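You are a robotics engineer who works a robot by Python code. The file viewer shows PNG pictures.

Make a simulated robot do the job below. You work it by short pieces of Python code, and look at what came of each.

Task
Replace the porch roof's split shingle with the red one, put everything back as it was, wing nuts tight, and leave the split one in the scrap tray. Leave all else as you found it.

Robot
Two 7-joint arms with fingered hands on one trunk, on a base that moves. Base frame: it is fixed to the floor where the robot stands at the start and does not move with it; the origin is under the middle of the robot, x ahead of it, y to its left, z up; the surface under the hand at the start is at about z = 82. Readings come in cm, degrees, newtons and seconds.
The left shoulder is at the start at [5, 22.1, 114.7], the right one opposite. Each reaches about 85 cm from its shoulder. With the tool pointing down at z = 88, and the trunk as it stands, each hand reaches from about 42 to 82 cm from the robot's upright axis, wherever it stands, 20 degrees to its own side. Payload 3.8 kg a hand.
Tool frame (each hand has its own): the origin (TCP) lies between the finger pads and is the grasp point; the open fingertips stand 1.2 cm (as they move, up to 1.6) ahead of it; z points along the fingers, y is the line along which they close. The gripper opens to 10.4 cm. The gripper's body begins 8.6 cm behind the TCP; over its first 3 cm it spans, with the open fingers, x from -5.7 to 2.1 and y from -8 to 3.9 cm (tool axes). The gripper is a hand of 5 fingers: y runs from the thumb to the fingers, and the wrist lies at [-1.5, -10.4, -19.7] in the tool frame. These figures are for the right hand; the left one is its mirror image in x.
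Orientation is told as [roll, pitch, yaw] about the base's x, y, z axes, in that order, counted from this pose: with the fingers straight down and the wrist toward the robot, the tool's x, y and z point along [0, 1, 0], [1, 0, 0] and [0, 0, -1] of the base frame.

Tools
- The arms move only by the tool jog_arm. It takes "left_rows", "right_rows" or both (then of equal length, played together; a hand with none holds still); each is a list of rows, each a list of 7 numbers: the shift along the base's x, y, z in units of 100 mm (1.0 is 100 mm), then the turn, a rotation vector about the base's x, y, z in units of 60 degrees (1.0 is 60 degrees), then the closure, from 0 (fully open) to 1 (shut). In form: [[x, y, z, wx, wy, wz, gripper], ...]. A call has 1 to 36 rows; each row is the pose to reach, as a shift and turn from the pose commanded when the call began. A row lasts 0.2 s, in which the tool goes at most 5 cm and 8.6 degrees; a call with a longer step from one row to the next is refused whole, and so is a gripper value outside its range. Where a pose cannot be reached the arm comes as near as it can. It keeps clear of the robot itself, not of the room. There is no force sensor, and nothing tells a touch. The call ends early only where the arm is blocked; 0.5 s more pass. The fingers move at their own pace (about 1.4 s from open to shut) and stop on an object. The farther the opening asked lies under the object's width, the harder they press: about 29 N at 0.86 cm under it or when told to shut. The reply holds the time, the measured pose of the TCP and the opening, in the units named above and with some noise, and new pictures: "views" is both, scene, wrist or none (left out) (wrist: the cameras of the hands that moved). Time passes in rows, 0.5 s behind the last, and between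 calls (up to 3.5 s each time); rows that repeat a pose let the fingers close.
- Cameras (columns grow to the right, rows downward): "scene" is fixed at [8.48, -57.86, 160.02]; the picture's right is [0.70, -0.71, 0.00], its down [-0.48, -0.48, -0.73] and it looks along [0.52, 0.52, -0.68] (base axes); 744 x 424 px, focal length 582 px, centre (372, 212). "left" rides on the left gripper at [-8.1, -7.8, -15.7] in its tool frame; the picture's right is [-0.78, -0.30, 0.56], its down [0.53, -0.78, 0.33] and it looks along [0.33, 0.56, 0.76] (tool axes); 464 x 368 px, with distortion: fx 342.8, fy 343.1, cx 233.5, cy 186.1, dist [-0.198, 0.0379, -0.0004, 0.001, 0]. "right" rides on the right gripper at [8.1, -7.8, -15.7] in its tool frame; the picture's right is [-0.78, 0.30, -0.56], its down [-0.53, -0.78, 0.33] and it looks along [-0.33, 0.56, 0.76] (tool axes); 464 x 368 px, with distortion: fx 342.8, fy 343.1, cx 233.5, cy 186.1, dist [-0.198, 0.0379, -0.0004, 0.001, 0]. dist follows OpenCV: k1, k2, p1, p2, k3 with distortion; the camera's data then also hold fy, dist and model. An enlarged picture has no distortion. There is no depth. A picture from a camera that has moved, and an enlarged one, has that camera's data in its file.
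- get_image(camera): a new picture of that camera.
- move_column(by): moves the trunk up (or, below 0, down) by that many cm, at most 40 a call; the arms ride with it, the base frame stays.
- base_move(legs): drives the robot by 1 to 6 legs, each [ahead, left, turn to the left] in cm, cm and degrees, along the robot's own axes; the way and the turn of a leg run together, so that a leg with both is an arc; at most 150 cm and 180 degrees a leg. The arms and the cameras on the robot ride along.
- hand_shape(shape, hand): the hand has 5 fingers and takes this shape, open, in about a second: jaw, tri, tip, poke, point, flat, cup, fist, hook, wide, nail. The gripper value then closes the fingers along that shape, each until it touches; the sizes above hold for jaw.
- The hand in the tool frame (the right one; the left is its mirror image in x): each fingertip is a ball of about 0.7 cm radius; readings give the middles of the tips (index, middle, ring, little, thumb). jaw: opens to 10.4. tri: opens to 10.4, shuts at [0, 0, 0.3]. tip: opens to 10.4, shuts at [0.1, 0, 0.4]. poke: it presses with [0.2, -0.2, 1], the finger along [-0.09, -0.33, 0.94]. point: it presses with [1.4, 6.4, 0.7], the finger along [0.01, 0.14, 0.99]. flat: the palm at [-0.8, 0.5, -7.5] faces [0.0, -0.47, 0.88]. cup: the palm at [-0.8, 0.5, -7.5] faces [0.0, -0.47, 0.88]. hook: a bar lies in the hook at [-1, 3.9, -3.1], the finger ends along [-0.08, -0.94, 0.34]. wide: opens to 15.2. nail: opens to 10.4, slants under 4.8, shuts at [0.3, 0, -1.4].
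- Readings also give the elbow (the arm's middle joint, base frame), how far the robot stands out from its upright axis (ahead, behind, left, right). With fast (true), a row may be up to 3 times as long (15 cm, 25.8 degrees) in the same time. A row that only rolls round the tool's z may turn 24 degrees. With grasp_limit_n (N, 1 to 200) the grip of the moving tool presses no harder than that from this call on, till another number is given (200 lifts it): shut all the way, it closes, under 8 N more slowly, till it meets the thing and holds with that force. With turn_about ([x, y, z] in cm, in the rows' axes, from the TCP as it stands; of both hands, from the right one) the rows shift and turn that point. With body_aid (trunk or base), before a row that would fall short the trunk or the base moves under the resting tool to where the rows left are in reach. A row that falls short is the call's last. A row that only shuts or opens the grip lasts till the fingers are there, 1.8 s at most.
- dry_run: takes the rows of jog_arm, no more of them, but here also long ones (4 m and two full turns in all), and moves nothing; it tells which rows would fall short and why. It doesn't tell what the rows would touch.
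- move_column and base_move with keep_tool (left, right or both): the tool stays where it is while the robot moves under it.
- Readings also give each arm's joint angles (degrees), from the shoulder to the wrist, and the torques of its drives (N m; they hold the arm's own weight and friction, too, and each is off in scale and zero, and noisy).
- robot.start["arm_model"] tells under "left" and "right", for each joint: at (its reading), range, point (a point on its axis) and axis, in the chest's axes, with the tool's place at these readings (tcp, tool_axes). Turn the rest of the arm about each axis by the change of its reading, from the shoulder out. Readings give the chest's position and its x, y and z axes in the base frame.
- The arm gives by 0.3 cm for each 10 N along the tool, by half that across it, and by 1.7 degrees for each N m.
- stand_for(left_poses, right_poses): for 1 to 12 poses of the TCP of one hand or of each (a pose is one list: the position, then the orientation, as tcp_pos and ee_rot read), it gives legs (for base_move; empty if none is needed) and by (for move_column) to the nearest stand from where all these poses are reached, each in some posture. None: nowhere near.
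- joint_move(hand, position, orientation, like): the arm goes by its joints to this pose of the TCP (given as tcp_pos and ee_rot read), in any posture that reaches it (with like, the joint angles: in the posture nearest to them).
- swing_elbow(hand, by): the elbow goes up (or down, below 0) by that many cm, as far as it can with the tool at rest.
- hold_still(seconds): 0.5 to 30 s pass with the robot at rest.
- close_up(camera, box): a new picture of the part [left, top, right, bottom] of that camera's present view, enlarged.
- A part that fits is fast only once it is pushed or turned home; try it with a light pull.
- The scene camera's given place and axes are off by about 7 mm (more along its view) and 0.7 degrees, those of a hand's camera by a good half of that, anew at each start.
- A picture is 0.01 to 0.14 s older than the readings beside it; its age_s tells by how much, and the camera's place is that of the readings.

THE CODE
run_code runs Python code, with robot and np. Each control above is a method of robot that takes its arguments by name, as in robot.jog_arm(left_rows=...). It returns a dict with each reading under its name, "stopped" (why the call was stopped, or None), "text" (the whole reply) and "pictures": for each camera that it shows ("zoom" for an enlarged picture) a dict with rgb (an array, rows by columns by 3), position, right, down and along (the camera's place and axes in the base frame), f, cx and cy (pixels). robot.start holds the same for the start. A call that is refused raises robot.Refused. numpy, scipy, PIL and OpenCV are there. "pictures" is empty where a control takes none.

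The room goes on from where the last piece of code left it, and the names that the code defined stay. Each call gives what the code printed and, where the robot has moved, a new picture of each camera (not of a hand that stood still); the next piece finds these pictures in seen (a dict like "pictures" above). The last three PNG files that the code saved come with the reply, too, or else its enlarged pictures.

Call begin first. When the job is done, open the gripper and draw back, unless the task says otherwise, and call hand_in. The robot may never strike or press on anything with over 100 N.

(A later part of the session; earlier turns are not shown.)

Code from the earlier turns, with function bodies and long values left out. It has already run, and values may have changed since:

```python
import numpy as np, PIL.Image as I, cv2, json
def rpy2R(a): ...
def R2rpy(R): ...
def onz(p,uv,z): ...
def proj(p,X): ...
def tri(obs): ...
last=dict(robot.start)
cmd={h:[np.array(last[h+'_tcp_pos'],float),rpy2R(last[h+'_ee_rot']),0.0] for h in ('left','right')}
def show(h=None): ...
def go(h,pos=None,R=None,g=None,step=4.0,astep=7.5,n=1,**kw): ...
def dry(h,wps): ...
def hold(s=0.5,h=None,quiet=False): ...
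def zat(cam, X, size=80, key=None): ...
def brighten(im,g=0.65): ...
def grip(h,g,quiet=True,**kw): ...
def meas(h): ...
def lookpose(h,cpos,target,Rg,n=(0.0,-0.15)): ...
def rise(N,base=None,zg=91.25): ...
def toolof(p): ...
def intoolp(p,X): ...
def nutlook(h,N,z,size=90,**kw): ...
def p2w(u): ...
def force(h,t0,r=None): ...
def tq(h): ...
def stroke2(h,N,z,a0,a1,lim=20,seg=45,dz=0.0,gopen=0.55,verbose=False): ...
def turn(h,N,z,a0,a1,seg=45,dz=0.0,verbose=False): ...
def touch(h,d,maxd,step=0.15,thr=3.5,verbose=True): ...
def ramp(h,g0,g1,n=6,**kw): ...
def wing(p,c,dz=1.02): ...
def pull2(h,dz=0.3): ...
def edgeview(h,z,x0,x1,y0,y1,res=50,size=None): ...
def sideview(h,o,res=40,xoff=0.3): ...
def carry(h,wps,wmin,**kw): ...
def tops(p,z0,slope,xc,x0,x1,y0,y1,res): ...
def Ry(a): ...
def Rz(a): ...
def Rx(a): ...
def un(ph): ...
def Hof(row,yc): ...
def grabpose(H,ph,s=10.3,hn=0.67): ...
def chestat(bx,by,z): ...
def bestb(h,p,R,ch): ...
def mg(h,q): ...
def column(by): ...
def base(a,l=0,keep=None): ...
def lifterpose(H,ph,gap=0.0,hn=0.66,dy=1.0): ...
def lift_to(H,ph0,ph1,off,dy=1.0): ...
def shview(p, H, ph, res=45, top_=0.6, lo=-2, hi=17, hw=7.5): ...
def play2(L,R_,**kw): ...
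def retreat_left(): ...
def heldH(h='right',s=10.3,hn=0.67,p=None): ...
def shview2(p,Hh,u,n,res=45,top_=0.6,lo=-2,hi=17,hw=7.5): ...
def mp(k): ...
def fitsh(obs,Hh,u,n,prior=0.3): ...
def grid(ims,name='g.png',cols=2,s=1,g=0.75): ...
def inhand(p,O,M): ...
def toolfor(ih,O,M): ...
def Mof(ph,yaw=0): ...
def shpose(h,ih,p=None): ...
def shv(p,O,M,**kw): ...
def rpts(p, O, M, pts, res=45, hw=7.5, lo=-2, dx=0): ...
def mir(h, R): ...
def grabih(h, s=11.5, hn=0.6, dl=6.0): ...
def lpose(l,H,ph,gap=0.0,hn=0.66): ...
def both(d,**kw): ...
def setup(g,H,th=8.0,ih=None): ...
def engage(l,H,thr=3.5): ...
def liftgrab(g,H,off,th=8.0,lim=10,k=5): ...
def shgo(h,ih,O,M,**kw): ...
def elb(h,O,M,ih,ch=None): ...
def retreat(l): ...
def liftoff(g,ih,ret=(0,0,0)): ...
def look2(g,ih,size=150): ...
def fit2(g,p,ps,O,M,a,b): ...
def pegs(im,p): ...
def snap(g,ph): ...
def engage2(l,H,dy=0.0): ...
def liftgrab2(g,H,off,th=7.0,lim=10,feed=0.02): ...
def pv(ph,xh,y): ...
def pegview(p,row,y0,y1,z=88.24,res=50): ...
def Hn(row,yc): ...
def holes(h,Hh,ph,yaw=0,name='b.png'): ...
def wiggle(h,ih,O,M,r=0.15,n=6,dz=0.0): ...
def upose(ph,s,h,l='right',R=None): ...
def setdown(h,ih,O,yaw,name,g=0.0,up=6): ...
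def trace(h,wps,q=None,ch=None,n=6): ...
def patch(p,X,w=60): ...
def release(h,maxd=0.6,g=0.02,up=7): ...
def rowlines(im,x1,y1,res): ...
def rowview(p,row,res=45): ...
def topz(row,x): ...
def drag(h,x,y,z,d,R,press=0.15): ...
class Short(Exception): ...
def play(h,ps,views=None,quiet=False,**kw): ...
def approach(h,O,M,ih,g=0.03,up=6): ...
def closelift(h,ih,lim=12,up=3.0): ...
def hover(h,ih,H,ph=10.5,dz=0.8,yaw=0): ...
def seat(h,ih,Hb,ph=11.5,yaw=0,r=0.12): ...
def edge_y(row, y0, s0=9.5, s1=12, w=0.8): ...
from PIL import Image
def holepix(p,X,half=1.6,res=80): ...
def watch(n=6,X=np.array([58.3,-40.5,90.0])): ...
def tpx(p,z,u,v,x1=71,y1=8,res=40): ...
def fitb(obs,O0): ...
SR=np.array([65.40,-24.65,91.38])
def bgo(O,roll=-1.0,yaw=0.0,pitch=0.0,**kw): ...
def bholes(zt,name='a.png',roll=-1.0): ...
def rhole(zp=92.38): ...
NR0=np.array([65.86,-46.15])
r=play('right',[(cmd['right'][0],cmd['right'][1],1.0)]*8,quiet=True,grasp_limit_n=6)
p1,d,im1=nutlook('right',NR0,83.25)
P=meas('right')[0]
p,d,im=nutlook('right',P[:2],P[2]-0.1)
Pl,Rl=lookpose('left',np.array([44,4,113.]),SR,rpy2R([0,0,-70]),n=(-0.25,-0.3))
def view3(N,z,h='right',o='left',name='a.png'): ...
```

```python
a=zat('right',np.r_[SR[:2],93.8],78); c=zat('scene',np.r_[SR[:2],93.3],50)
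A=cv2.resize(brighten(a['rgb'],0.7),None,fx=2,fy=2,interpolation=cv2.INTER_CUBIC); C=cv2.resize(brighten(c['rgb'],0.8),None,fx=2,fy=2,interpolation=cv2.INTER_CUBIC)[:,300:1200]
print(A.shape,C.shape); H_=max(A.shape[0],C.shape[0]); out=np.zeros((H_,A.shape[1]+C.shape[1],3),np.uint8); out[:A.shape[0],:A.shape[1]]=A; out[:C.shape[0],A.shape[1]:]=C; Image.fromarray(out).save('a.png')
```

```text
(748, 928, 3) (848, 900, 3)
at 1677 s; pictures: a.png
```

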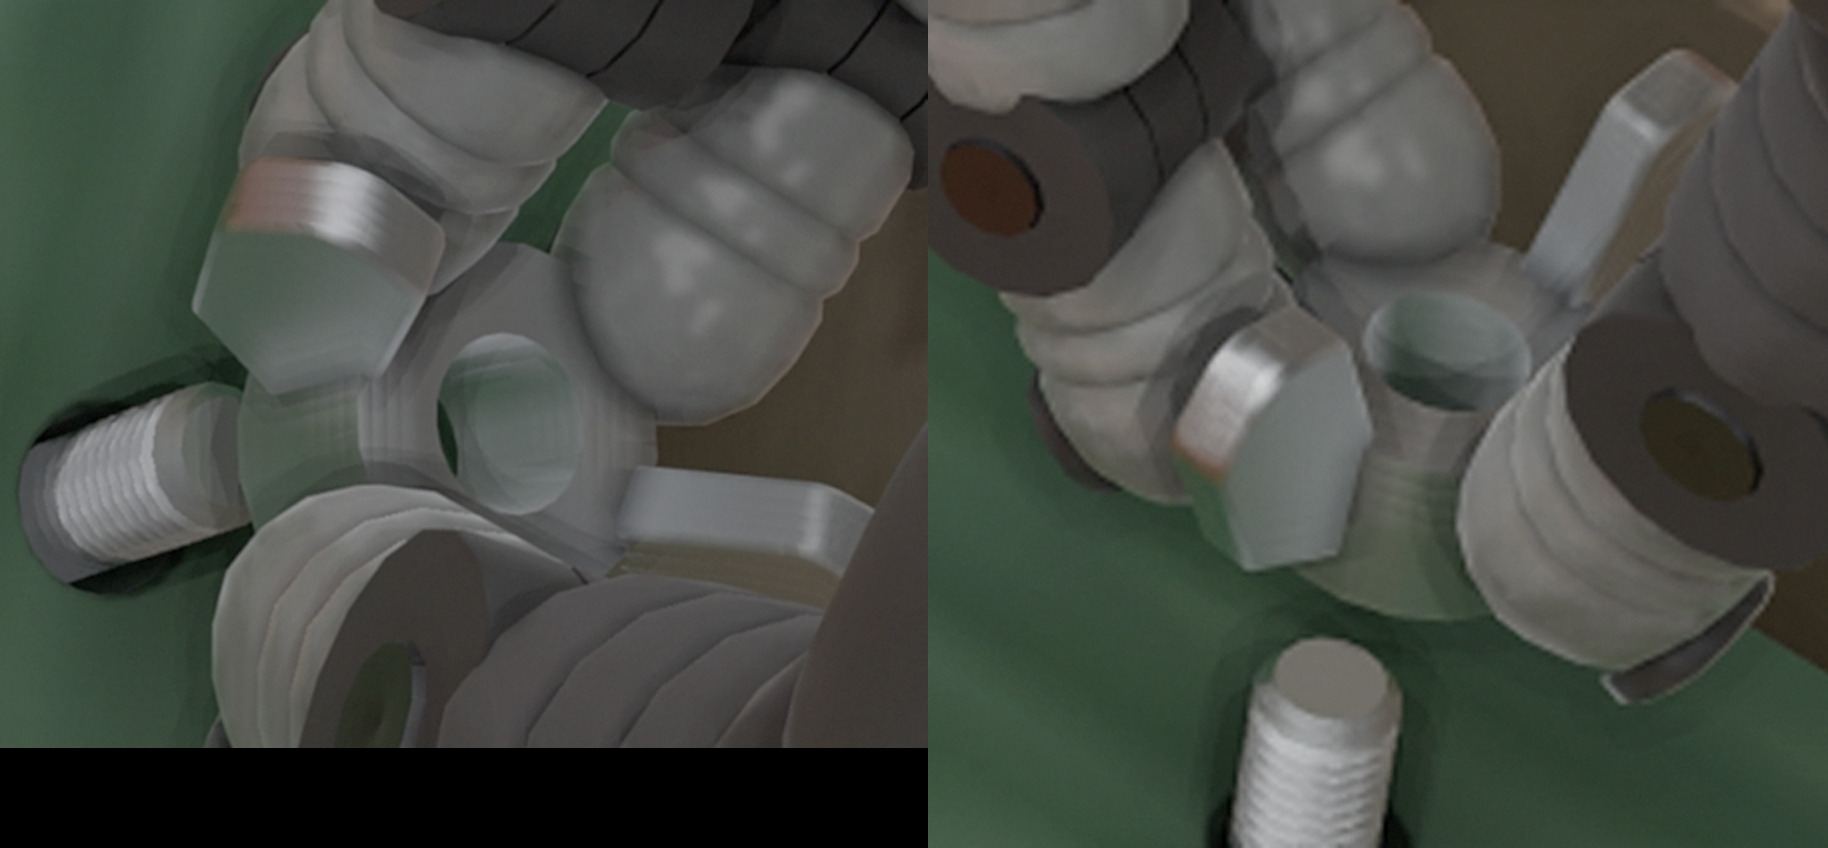

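```python
def t2(ua,uc): return tri([(a,((ua[0]+0.5)/2-0.5,(ua[1]+0.5)/2-0.5)),(c,((uc[0]-928+300+0.5)/2-0.5,(uc[1]+0.5)/2-0.5))])
Hh_,e1=t2((511,423),(1447,351)); W1,e2=t2((347,205),(1248,370)); W2,e3=t2((815,520),(1632,120)); St,e4=t2((224,440),(1330,677))
print(Hh_,e1,W1,e2,W2,e3,St,e4); print('axis',(W1+W2)/2-Hh_,'wing',W2-W1)
print(a['position'],c['position'],toolof(a)[0],intoolp(a,Hh_))
for nm,pp,uv in (('hand',a,(255.3,211.3)),('scene',c,((1447-628)/2,175.3))): print(nm,[onz(pp,uv,z) for z in (94.0,94.1,94.2)])
print(onz(a,(112,220),91.38),onz(c,((1330-628)/2,338.3),91.38))
```

```text
[ 65.81 -24.75  93.63] [0.02, 0.02] [ 64.14 -24.57  94.63] [0.03, 0.03] [ 67.07 -24.9   94.54] [0.01, 0.01] [ 65.47 -24.55  91.27] [0.04, 0.04]
axis [-0.21  0.01  0.95] wing [ 2.93 -0.33 -0.09]
[ 56.59 -31.8  109.94] [  8.85 -57.12 159.21] [ 65.48 -24.64  94.12] [-0.35 -0.08  0.48]
hand [array([ 65.61, -24.89,  94.  ]), array([ 65.55, -24.93,  94.1 ]), array([ 65.5 , -24.98,  94.2 ])]
scene [array([ 65.5 , -24.96,  94.  ]), array([ 65.41, -25.01,  94.1 ]), array([ 65.32, -25.06,  94.2 ])]
[ 65.42 -24.55  91.38] [ 65.38 -24.66  91.38]
at 1677 s; pictures: none, as the robot has not moved
```

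```python
nin=intoolp(a,onz(a,(255.3,211.3),93.99)); print(nin)
def ngo(h,X,yaw,nin,**kw):
    R=rpy2R([0,0,yaw]); return go(h,np.array(X,float)-R@nin,R,quiet=True,**kw)
ngo('right',[65.42,-24.6,93.4],40,nin,astep=5); hold(0.8,quiet=True); print(last['right_fingertips'],last['right_grip_width'])
def pair(a,c,name='a.png',k=2):
    A=cv2.resize(brighten(a['rgb'],0.7),None,fx=k,fy=k,interpolation=cv2.INTER_CUBIC); C=cv2.resize(brighten(c['rgb'],0.7),None,fx=k,fy=k,interpolation=cv2.INTER_CUBIC)
    Image.fromarray(np.hstack([A,C])).save(name)
a=zat('right',np.r_[SR[:2],92.8],78); c=zat('left',np.r_[SR[:2],92.5],78); pair(a,c)
```

```text
[-0.16 -0.23  0.13]
[[0.86, 0.76, 0.46], [-0.87, 1.15, 0.39], [-2.48, -0.47, -6.49], [-3.71, -0.65, -6.93], [-0.03, -1.46, 0.37]] 0.79
at 1681 s; pictures: scene, right, a.png
```

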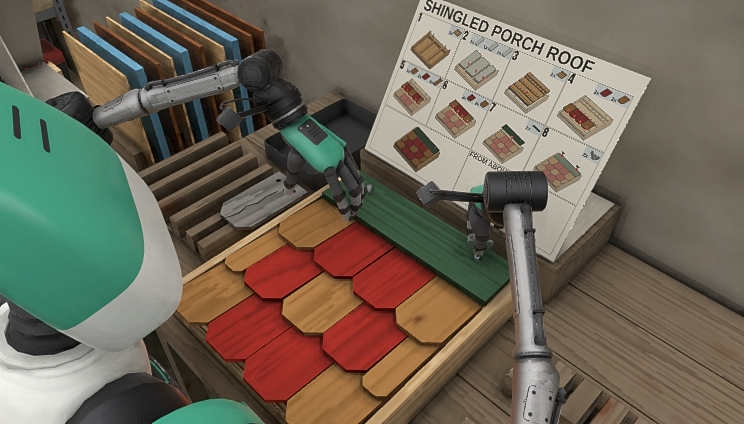

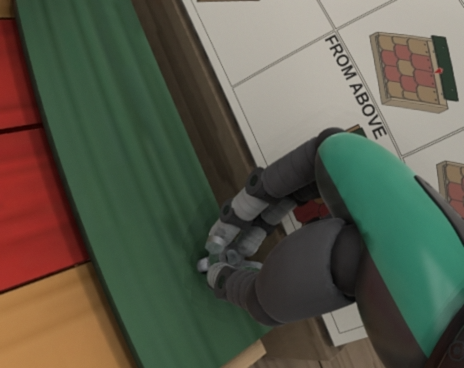

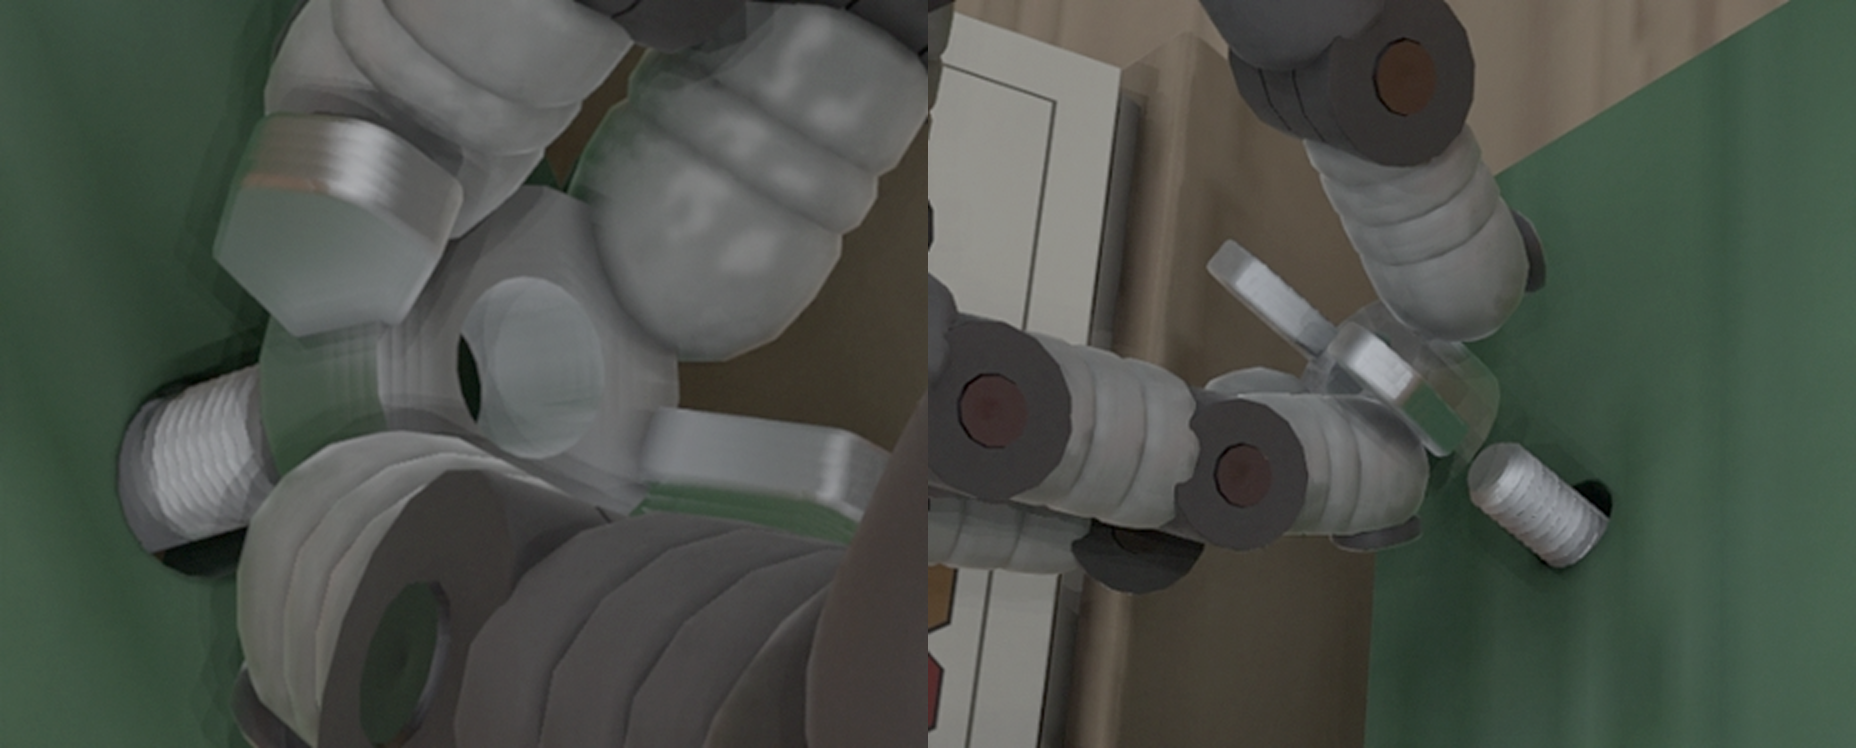

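```python
def k2(uv,du=0): return ((uv[0]-du+0.5)/2-0.5,(uv[1]+0.5)/2-0.5)
W1,e2=tri([(a,k2((365,158))),(c,k2((1358,350),928))]); W2,e3=tri([(a,k2((833,470))),(c,k2((1240,275),928))])
print(W1,e2,W2,e3,(W1+W2)/2,W2-W1)
print('hole',[onz(a,k2((531,367)),z) for z in (93.1,93.4)],'tool',toolof(a)[0])
print('stud left',onz(c,k2((1488,470),928),91.38),'base left',onz(c,k2((1583,530),928),90.0),'base hand',onz(a,k2((195,480)),90.0))
def over(p,N,z0=90,z1=94.5,k=2):
    im=cv2.resize(brighten(p['rgb'],0.7),None,fx=k,fy=k,interpolation=cv2.INTER_CUBIC)
    t=np.linspace(0,2*np.pi,40)
    for z,r in z0:
        q=(proj(p,np.c_[N[0]+r*np.cos(t),N[1]+r*np.sin(t),z+0*t])+0.5)*k-0.5; cv2.polylines(im,[np.round(q).astype(np.int32)],True,(255,255,0),1)
    return im
Image.fromarray(np.hstack([over(pp,SR[:2],[(90,0.4),(91.38,0.3),(92.2,0.9),(93.4,0.885),(93.4,0.42)]) for pp in (a,c)])).save('a.png')
```

```text
[ 64.54 -23.48  94.01] [0.0, 0.0] [ 66.49 -25.81  93.8 ] [0.04, 0.04] [ 65.51 -24.65  93.91] [ 1.96 -2.32 -0.21]
hole [array([ 65.55, -24.77,  93.1 ]), array([ 65.34, -24.74,  93.4 ])] tool [ 65.47 -24.42  93.5 ]
stud left [ 65.37 -24.4   91.38] base left [ 65.31 -24.56  90.  ] base hand [ 65.38 -24.77  90.  ]
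at 1681 s; pictures: a.png
```

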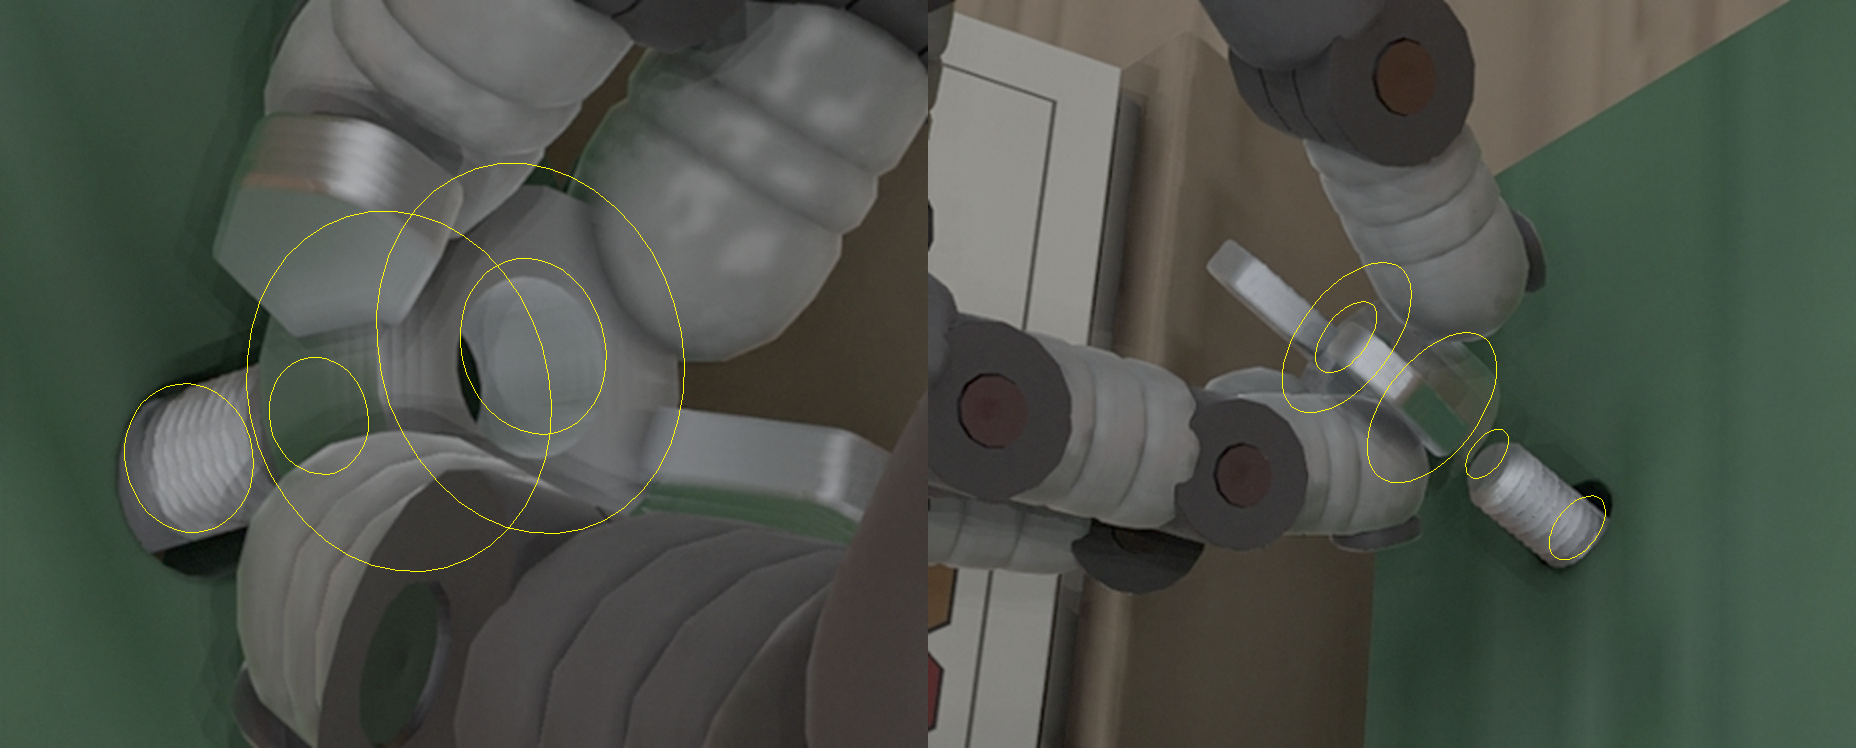

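```python
Pn=cmd['right'][0]+[-0.05,0,0]; print(Pn)
go('right',Pn+[0,0,-0.3],quiet=True); t0=tq('right')
for dz in (0.55,0.75,0.95,1.15):
    go('right',Pn+[0,0,-dz],n=2,quiet=True); F=force('right',t0); print(dz,F,meas('right')[0]-cmd['right'][0],np.array(last['right_fingertips'])[[0,1,4]].ravel(),last['right_grip_width'])
    if F[2]<-2.8: break
a=zat('right',np.r_[SR[:2],92.0],78); c=zat('left',np.r_[SR[:2],92],78); pair(a,c)
```

```text
[ 65.44 -24.33  93.53]
0.55 [-0.82 -0.81  1.06] [-0.14 -0.09  0.03] [ 0.86  0.76  0.46 -0.87  1.15  0.39 -0.01 -1.44  0.4 ] 0.87
0.75 [-0.08  0.16  0.65] [-0.03  0.07 -0.1 ] [ 0.86  0.76  0.46 -0.87  1.15  0.39 -0.01 -1.44  0.4 ] 0.87
0.95 [-0.58 -0.74  0.87] [-0.11  0.05  0.06] [ 0.86  0.76  0.46 -0.87  1.15  0.39 -0.01 -1.44  0.4 ] 0.87
1.15 [ 0.39 -1.02  0.82] [-0.01 -0.04 -0.08] [ 0.86  0.76  0.46 -0.87  1.15  0.39 -0.02 -1.49  0.3 ] 0.87
at 1684 s; pictures: scene, right, a.png
```

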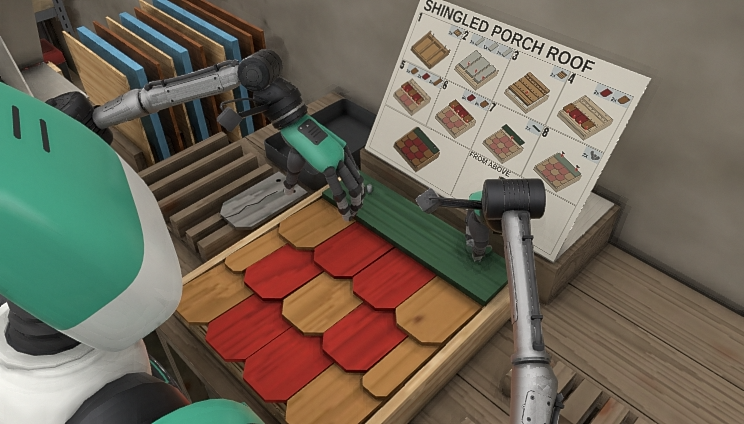

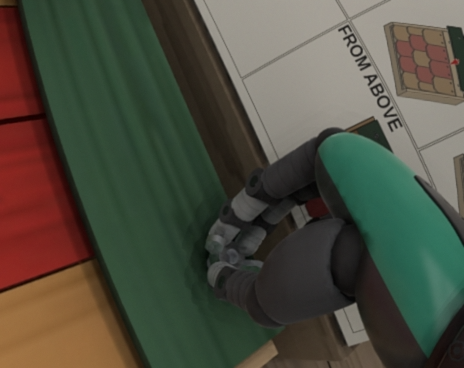

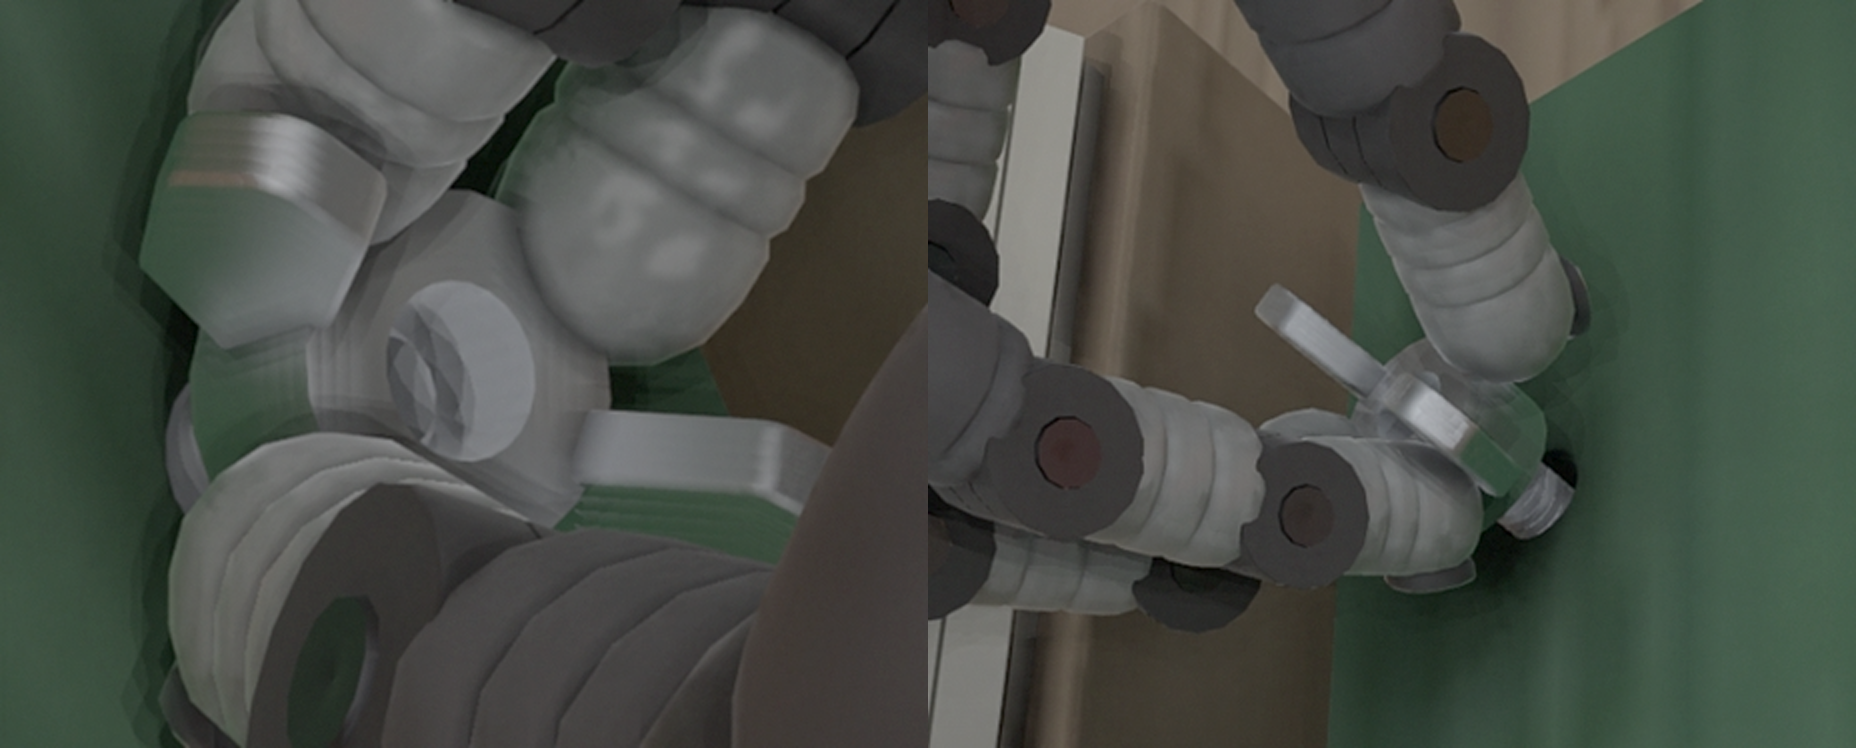

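```python
for dz in (1.3,1.45,1.6,1.75,1.9):
    go('right',Pn+[0,0,-dz],n=2,quiet=True); F=force('right',t0); print(dz,F,meas('right')[0]-cmd['right'][0],np.array(last['right_fingertips'])[[0,1,4]].ravel(),last['right_grip_width'])
    if F[2]<-2.0: break
a=zat('right',np.r_[SR[:2],92.0],78); c=zat('left',np.r_[SR[:2],92],78)
Image.fromarray(np.hstack([over(pp,SR[:2],[(91.75,0.885),(91.75,0.42)]) for pp in (a,c)])).save('a.png'); print(cmd['right'][0])
```

```text
1.3 [-1.06 -1.13  0.57] [-0.1  -0.03  0.03] [ 0.86  0.76  0.46 -0.87  1.15  0.39  0.   -1.42  0.34] 0.87
1.45 [-2.17 -0.01  0.55] [-0.21  0.03 -0.05] [ 0.86  0.76  0.46 -0.87  1.15  0.39  0.   -1.42  0.34] 0.9
1.6 [ 1.16 -0.54 -1.78] [-0.18  0.03  0.07] [ 0.86  0.76  0.46 -0.87  1.15  0.39  0.   -1.42  0.34] 0.91
1.75 [ 2.32 -1.16 -3.85] [-0.12  0.12  0.19] [ 0.94  0.66  0.38 -0.91  1.09  0.29  0.02 -1.47  0.23] 0.82
[ 65.44 -24.33  91.78]
at 1687 s; pictures: scene, a.png
```

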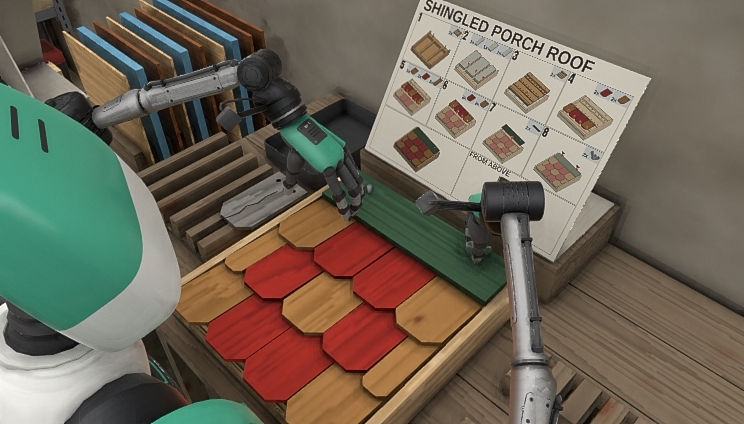

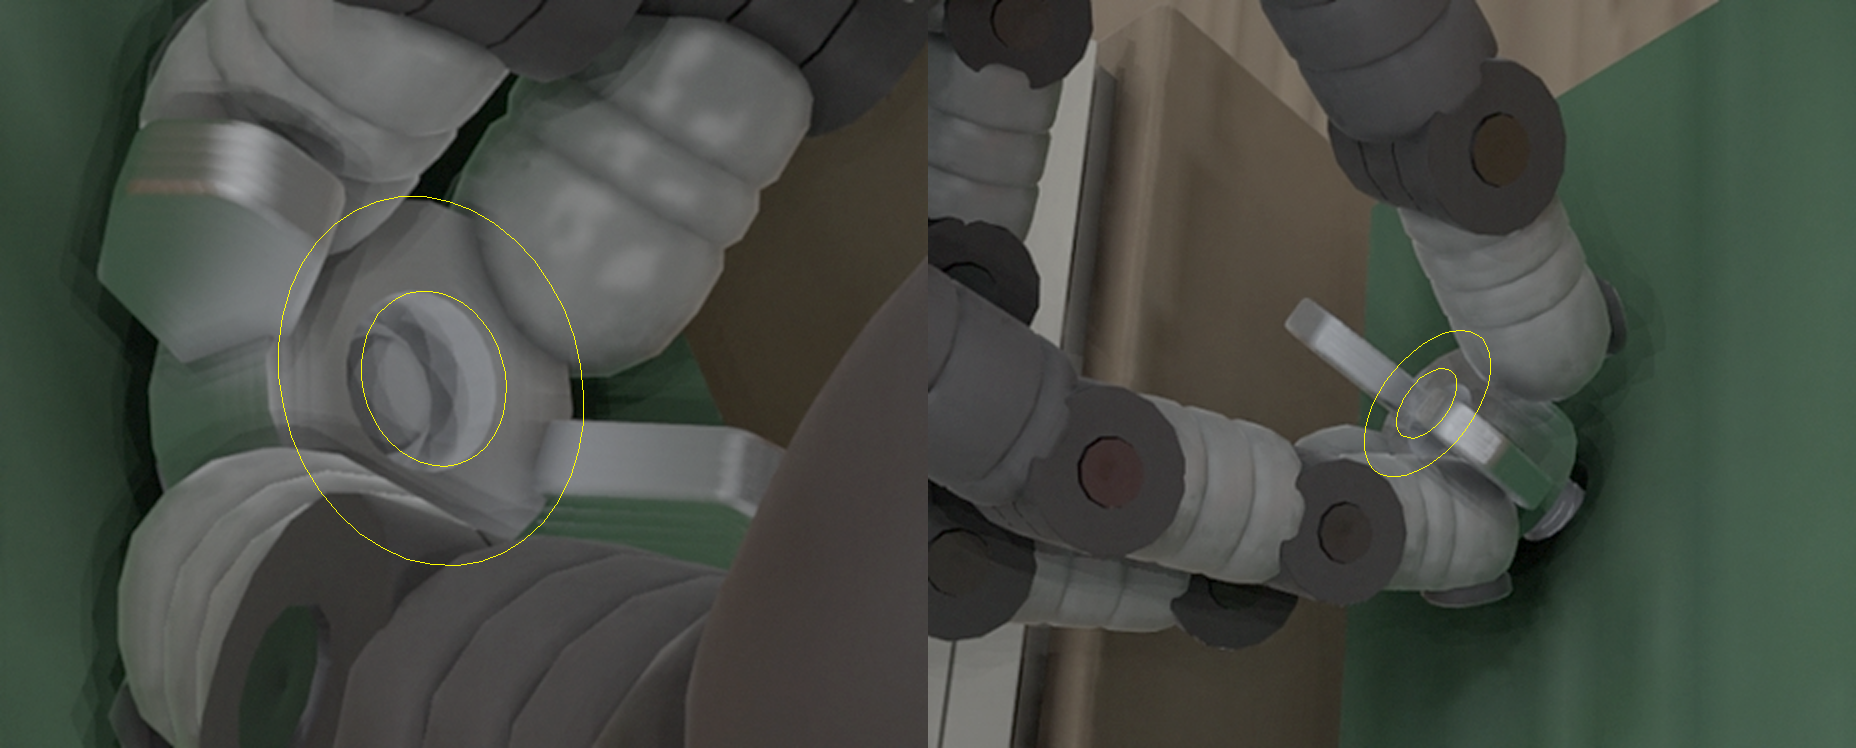

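```python
go('right',cmd['right'][0]+[-0.05,0,0.1],quiet=True)
Pl,Rl=lookpose('left',np.array([44,9,115.]),SR,rpy2R([0,0,-70]),n=(-0.25,-0.3)); go('left',Pl,Rl,quiet=True,step=3)
X=cmd['right'][0]+cmd['right'][1]@nin; print(X)
grip('right',1.0,grasp_limit_n=8)
for yaw in (25,10,-10,-30,-55,-80):
    ngo('right',X,yaw,nin,astep=5); T=np.array(last['right_fingertips'])[[0,1,4]]; e=meas('right')[0]-cmd['right'][0]
    print(yaw,e,T.ravel(),last['right_grip_width'])
    if abs(T[2,0])>0.45 or np.linalg.norm(e)>0.55 or last['right_grip_width']<0.4: print('halt'); break
a=zat('right',np.r_[SR[:2],92.0],78); c=zat('scene',np.r_[SR[:2],92],50); grid([brighten(a['rgb'],0.7),c['rgb']],'a.png')
```

```text
[ 65.32 -24.6   91.75]
25 [-0.08  0.21  0.16] [ 0.83  0.66  0.43 -0.92  1.21  0.4  -0.21 -1.45  0.29] 0.94
10 [-0.05  0.19  0.16] [ 0.77  0.75  0.38 -0.83  1.12  0.4   0.02 -1.34  0.3 ] 0.82
-10 [-0.03  0.24  0.05] [ 0.77  0.75  0.38 -0.83  1.12  0.4   0.02 -1.34  0.3 ] 0.81
-30 [0.15 0.27 0.12] [ 0.77  0.75  0.38 -0.83  1.12  0.4   0.02 -1.34  0.3 ] 0.77
-55 [0.   0.29 0.12] [ 0.77  0.75  0.38 -0.83  1.12  0.4   0.02 -1.34  0.3 ] 0.79
-80 [0.1  0.15 0.06] [ 0.83  0.88  0.38 -0.9   1.    0.24 -0.1  -1.52  0.42] 0.79
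at 1695 s; pictures: scene, right, left, a.png
```

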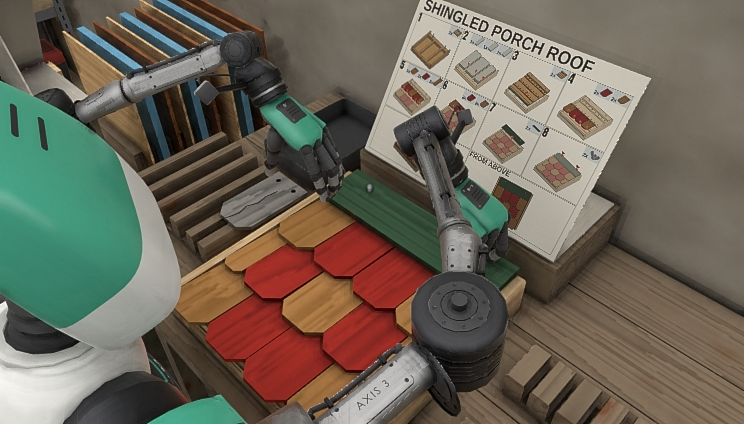

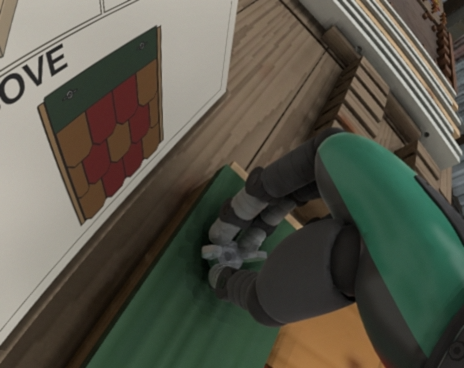

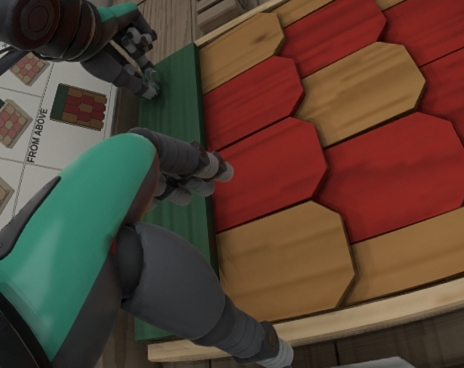

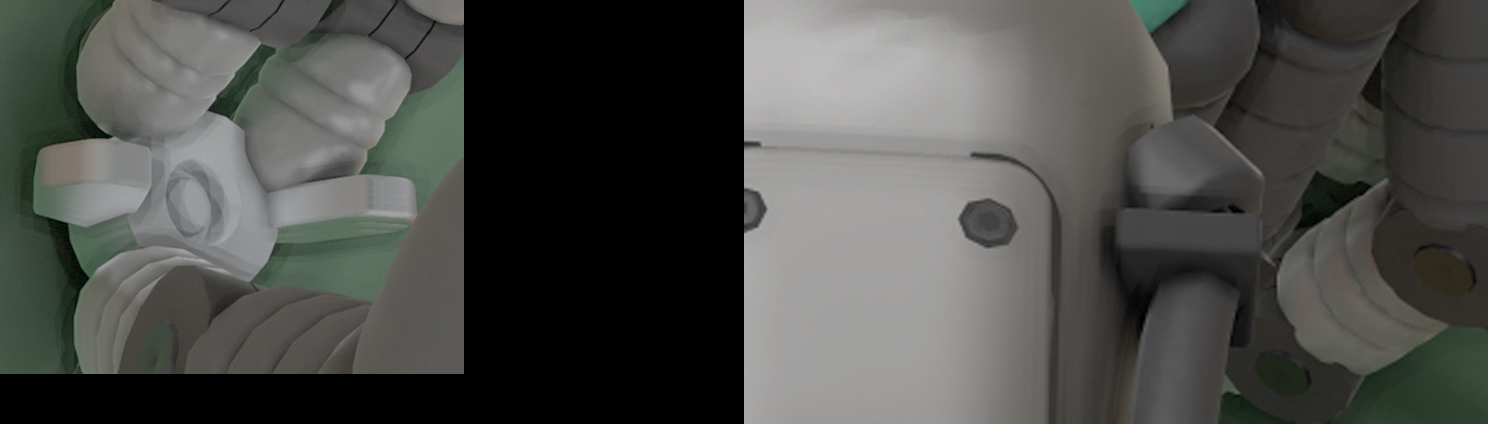

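```python
ngo('right',X,-83,nin)
grip('right',0.55); hold(0.5,quiet=True)
NR=np.array([65.40,-24.62])
go('right',np.r_[NR,95],step=1.0,quiet=True); go('right',np.r_[NR,95],[0,0,5],quiet=True); go('right',np.r_[NR,95],[0,0,95],quiet=True); go('right',np.r_[NR,93.2],quiet=True); hold(0.5,quiet=True); show('right')
p,d,im=nutlook('right',NR,91.7); cc=toolof(p)[0]+d; aw,im2=wing(p,cc); print('wing',aw)
Xr,s,im3,im4=rise(NR,zg=91.7); print(Xr,s)
grid([brighten(p['rgb'],0.7),brighten(im,0.7),brighten(im2,0.7),im3,im4,brighten(zat('left',np.r_[NR,91.3],78)['rgb'],0.7)],'a.png',cols=3)
```

```text
right pos [65.35, -24.43, 93.25] rot [0.1, -0.4, 95.1] w 4.68 q [103.5, 29.3, -81.2, 55.9, 120.1, -83.9, -68.4] err [-0.05  0.19  0.05] t 1706.7
hub [ 65.48 -24.63  91.7 ] score 20.4 in tool [-0.1  -0.17  1.56] hub-tcp [ 0.11 -0.15 -1.56]
wing -61.0
[ 65.41 -24.64  91.66] 22.04370510858481
at 1707 s; pictures: scene, right, a.png
```

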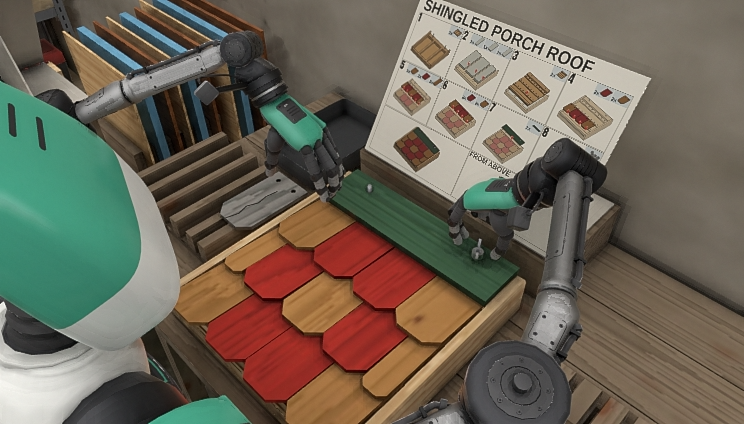

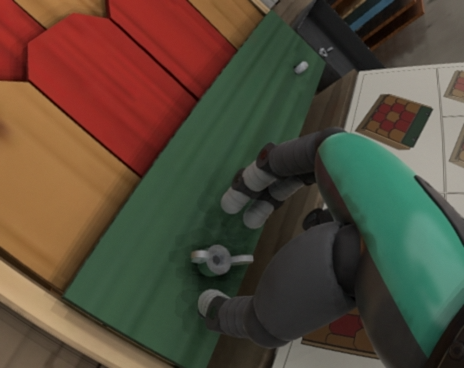

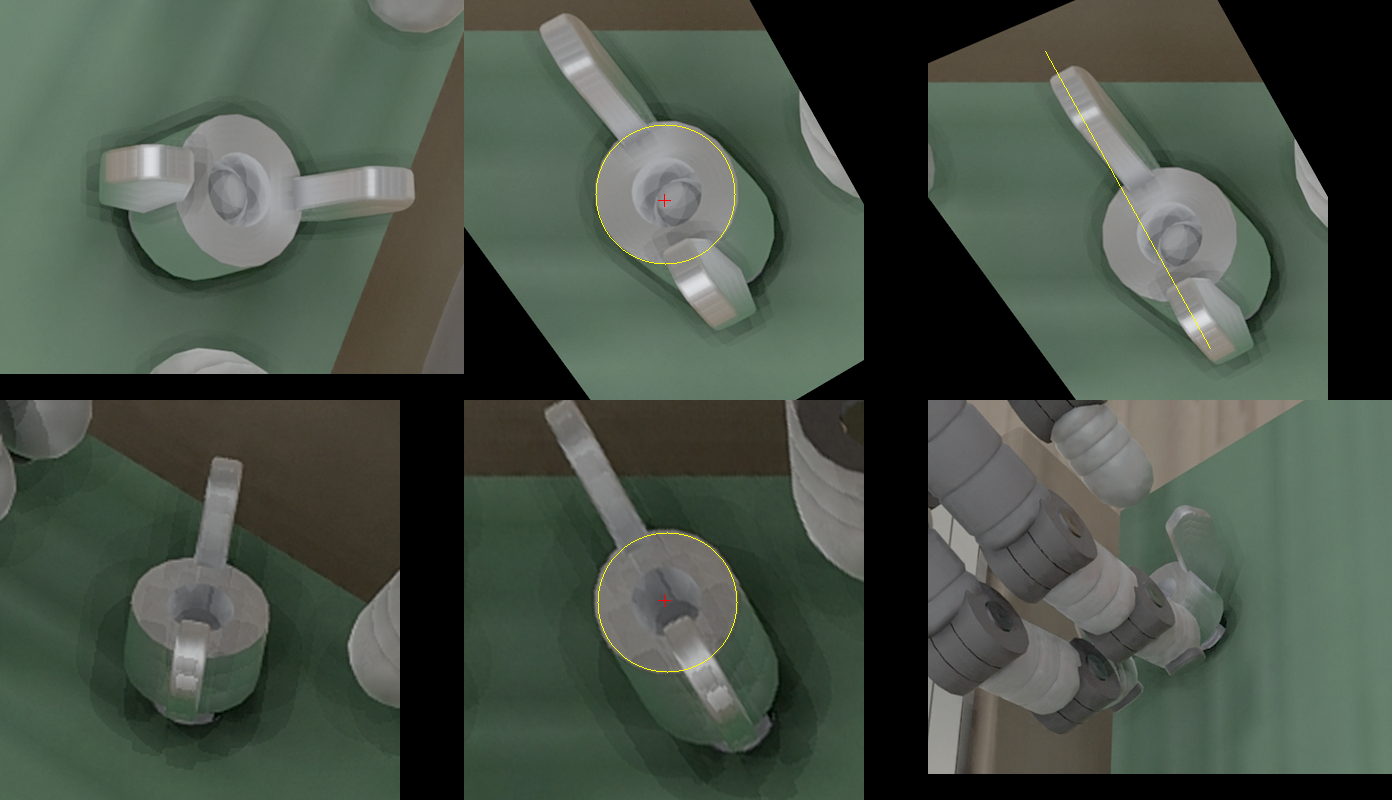

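```python
def cyc(h,N,z,a0,a1,lim=12,look=True,Nn=None,seg=45,verbose=False):
    go(h,np.r_[N,z+1.2],[0,0,a0],g=0.55,quiet=True); go(h,np.r_[N,z],step=0.6,quiet=True)
    r=grip(h,1.0,grasp_limit_n=lim)
    ok=turn(h,N,z,a0,a1,seg=seg,dz=-0.06,verbose=verbose)
    if not ok: return False
    grip(h,0.55); hold(0.5,quiet=True)
    go(h,np.r_[N,z+2.6],step=1.0,quiet=True); go(h,np.r_[N,z+2.6],[0,0,(a0+a1)/2],astep=15,quiet=True); go(h,np.r_[N,z+2.6],[0,0,a0],astep=15,quiet=True)
    return True
def nutstate(h,N,zt,show_=True):
    hold(0.5,quiet=True); p,d,im=nutlook(h,N,zt); cc=toolof(p)[0]+d; aw,im2=wing(p,cc)
    Xr,s,im3,im4=rise(N,zg=zt); print('wing',aw,'scene hub',Xr,round(s,1))
    if show_: grid([brighten(im2,0.7),im3],'a.png',cols=3)
    return aw,Xr[2]
NRc=np.array([65.44,-24.70])
ok=cyc('right',NRc,91.72,96,-83,lim=12,verbose=True)
if ok: print(nutstate('right',NR,91.6))
```

```text
96 err [ 0.02  0.26 -0.15] [ 0.96  0.84  0.4  -0.83  1.09  0.41  0.01 -1.3   0.28] 0.81
   51 err [ 0.01  0.26 -0.14] [ 0.96  0.84  0.4  -0.83  1.09  0.41  0.01 -1.3   0.28] 0.74
   6 err [ 0.09  0.26 -0.13] [ 0.84  0.91  0.4  -0.81  0.92  0.46  0.06 -1.44  0.33] 0.82
   -38 err [ 0.09  0.27 -0.12] [ 0.84  0.91  0.4  -0.87  0.99  0.4   0.06 -1.44  0.33] 0.73
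   -83 err [0.09 0.06 0.03] [ 0.91  0.82  0.43 -0.87  0.99  0.4  -0.06 -1.34  0.26] 0.73
   worst [0.06 0.31 0.25] w 0.73
hub [ 65.43 -24.47  91.6 ] score 20.4 in tool [-0.11  0.14  2.74] hub-tcp [ 0.08  0.16 -2.74]
wing -61.0 scene hub [ 65.41 -24.63  91.59] 21.8
(np.float64(-61.0), np.float64(91.59354537421694))
at 1724 s; pictures: scene, right, a.png
```

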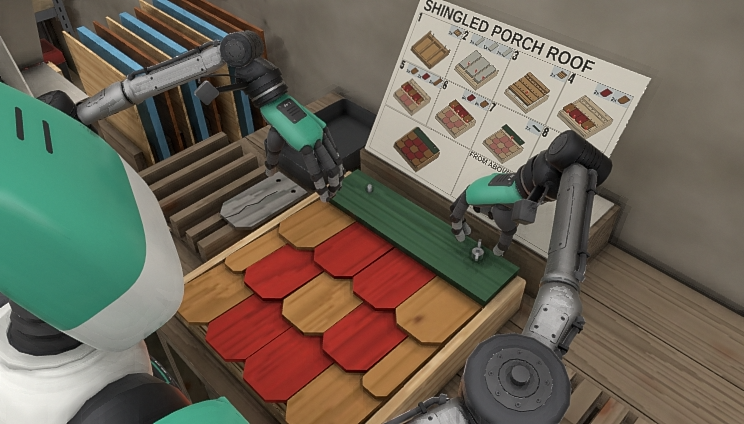

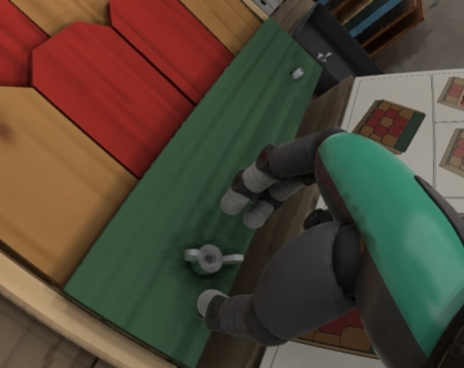

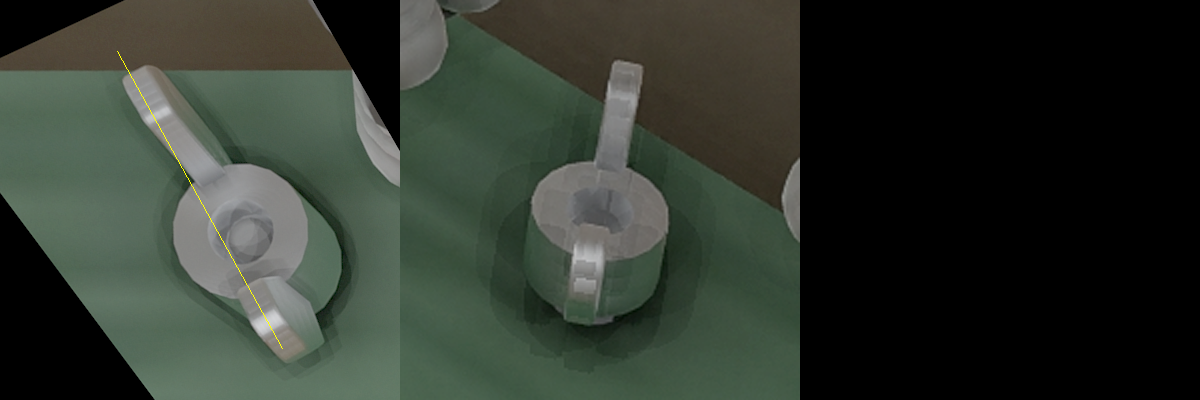

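```python
NRc=np.array([65.42,-24.74]); zt=91.59
for i in range(4):
    ok=cyc('right',NRc,zt+0.13,96,-83,lim=12)
    if not ok: break
    aw,z_=nutstate('right',NR,zt-0.06)
    if abs(aw+61)>8 or abs(z_-(zt-0.063))>0.05: print('odd'); zt=z_; break
    zt=z_
```

```text
worst [0.15 0.35 0.45] w 0.63
hub [ 65.38 -24.51  91.53] score 20.7 in tool [-0.27  0.06  2.71] hub-tcp [ 0.25  0.1  -2.71]
wing -58.0 scene hub [ 65.41 -24.64  91.53] 21.8
   worst [0.15 0.39 0.41] w 1.1
hub [ 65.33 -24.62  91.47] score 20.9 in tool [-0.12  0.1   2.58] hub-tcp [ 0.1   0.13 -2.58]
wing -57.0 scene hub [ 65.41 -24.64  91.46] 21.7
   worst [0.1  0.41 0.56] w 0.98
hub [ 65.4  -24.76  91.4 ] score 20.9 in tool [-0.13  0.01  2.39] hub-tcp [ 0.12  0.03 -2.39]
wing -54.0 scene hub [ 65.41 -24.63  91.4 ] 21.0
   worst [0.09 0.42 0.4 ] w 1.03
hub [ 65.46 -24.66  91.34] score 20.9 in tool [0.05 0.07 2.54] hub-tcp [-0.06  0.07 -2.54]
wing -57.0 scene hub [ 65.41 -24.64  91.34] 21.7
at 1798 s; pictures: scene, right, a.png
```

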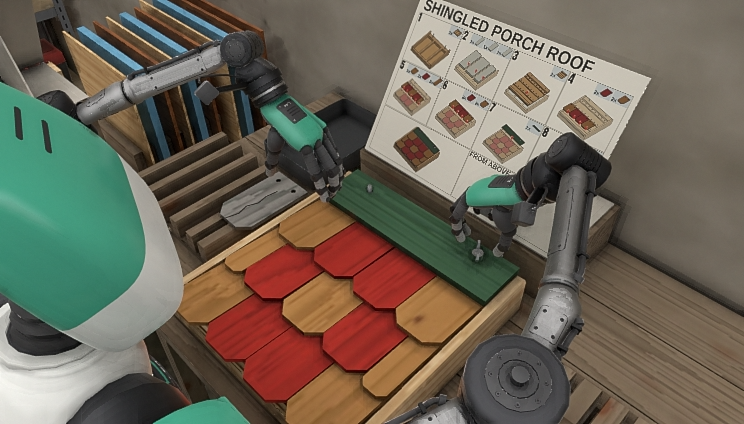

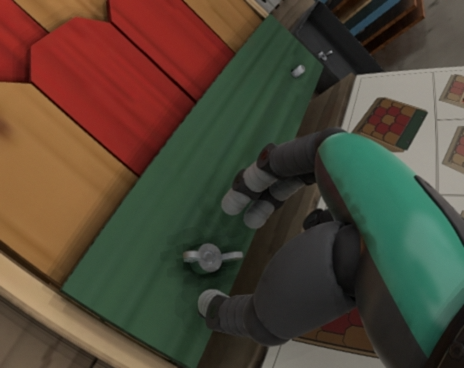

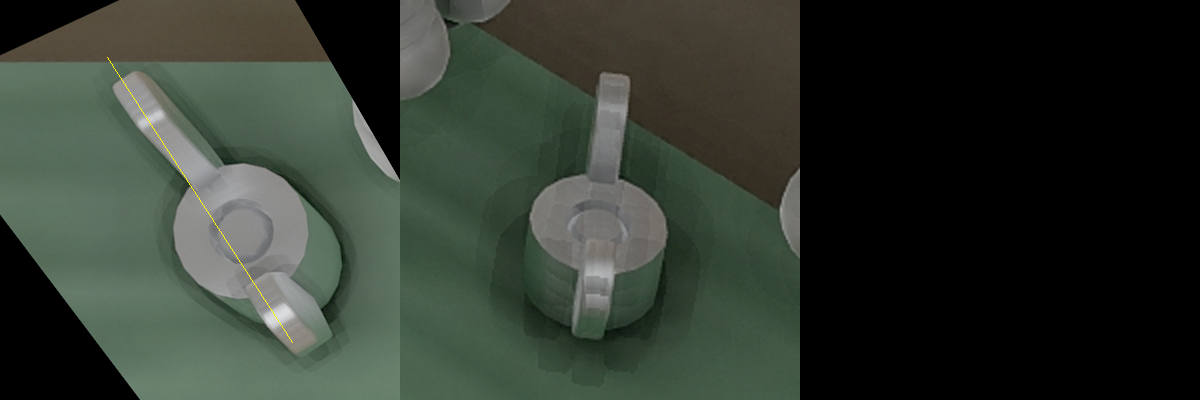

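```python
ok=cyc('right',NRc,zt+0.1,96,-83,lim=12,seg=22.5)
if ok: aw,zt=nutstate('right',NR,zt-0.06)
```

```text
worst [0.14 0.35 0.43] w 1.0
hub [ 65.46 -24.58  91.28] score 20.8 in tool [-0.08  0.06  2.43] hub-tcp [ 0.06  0.07 -2.43]
wing -59.0 scene hub [ 65.41 -24.64  91.27] 21.9
at 1818 s; pictures: scene, a.png
```

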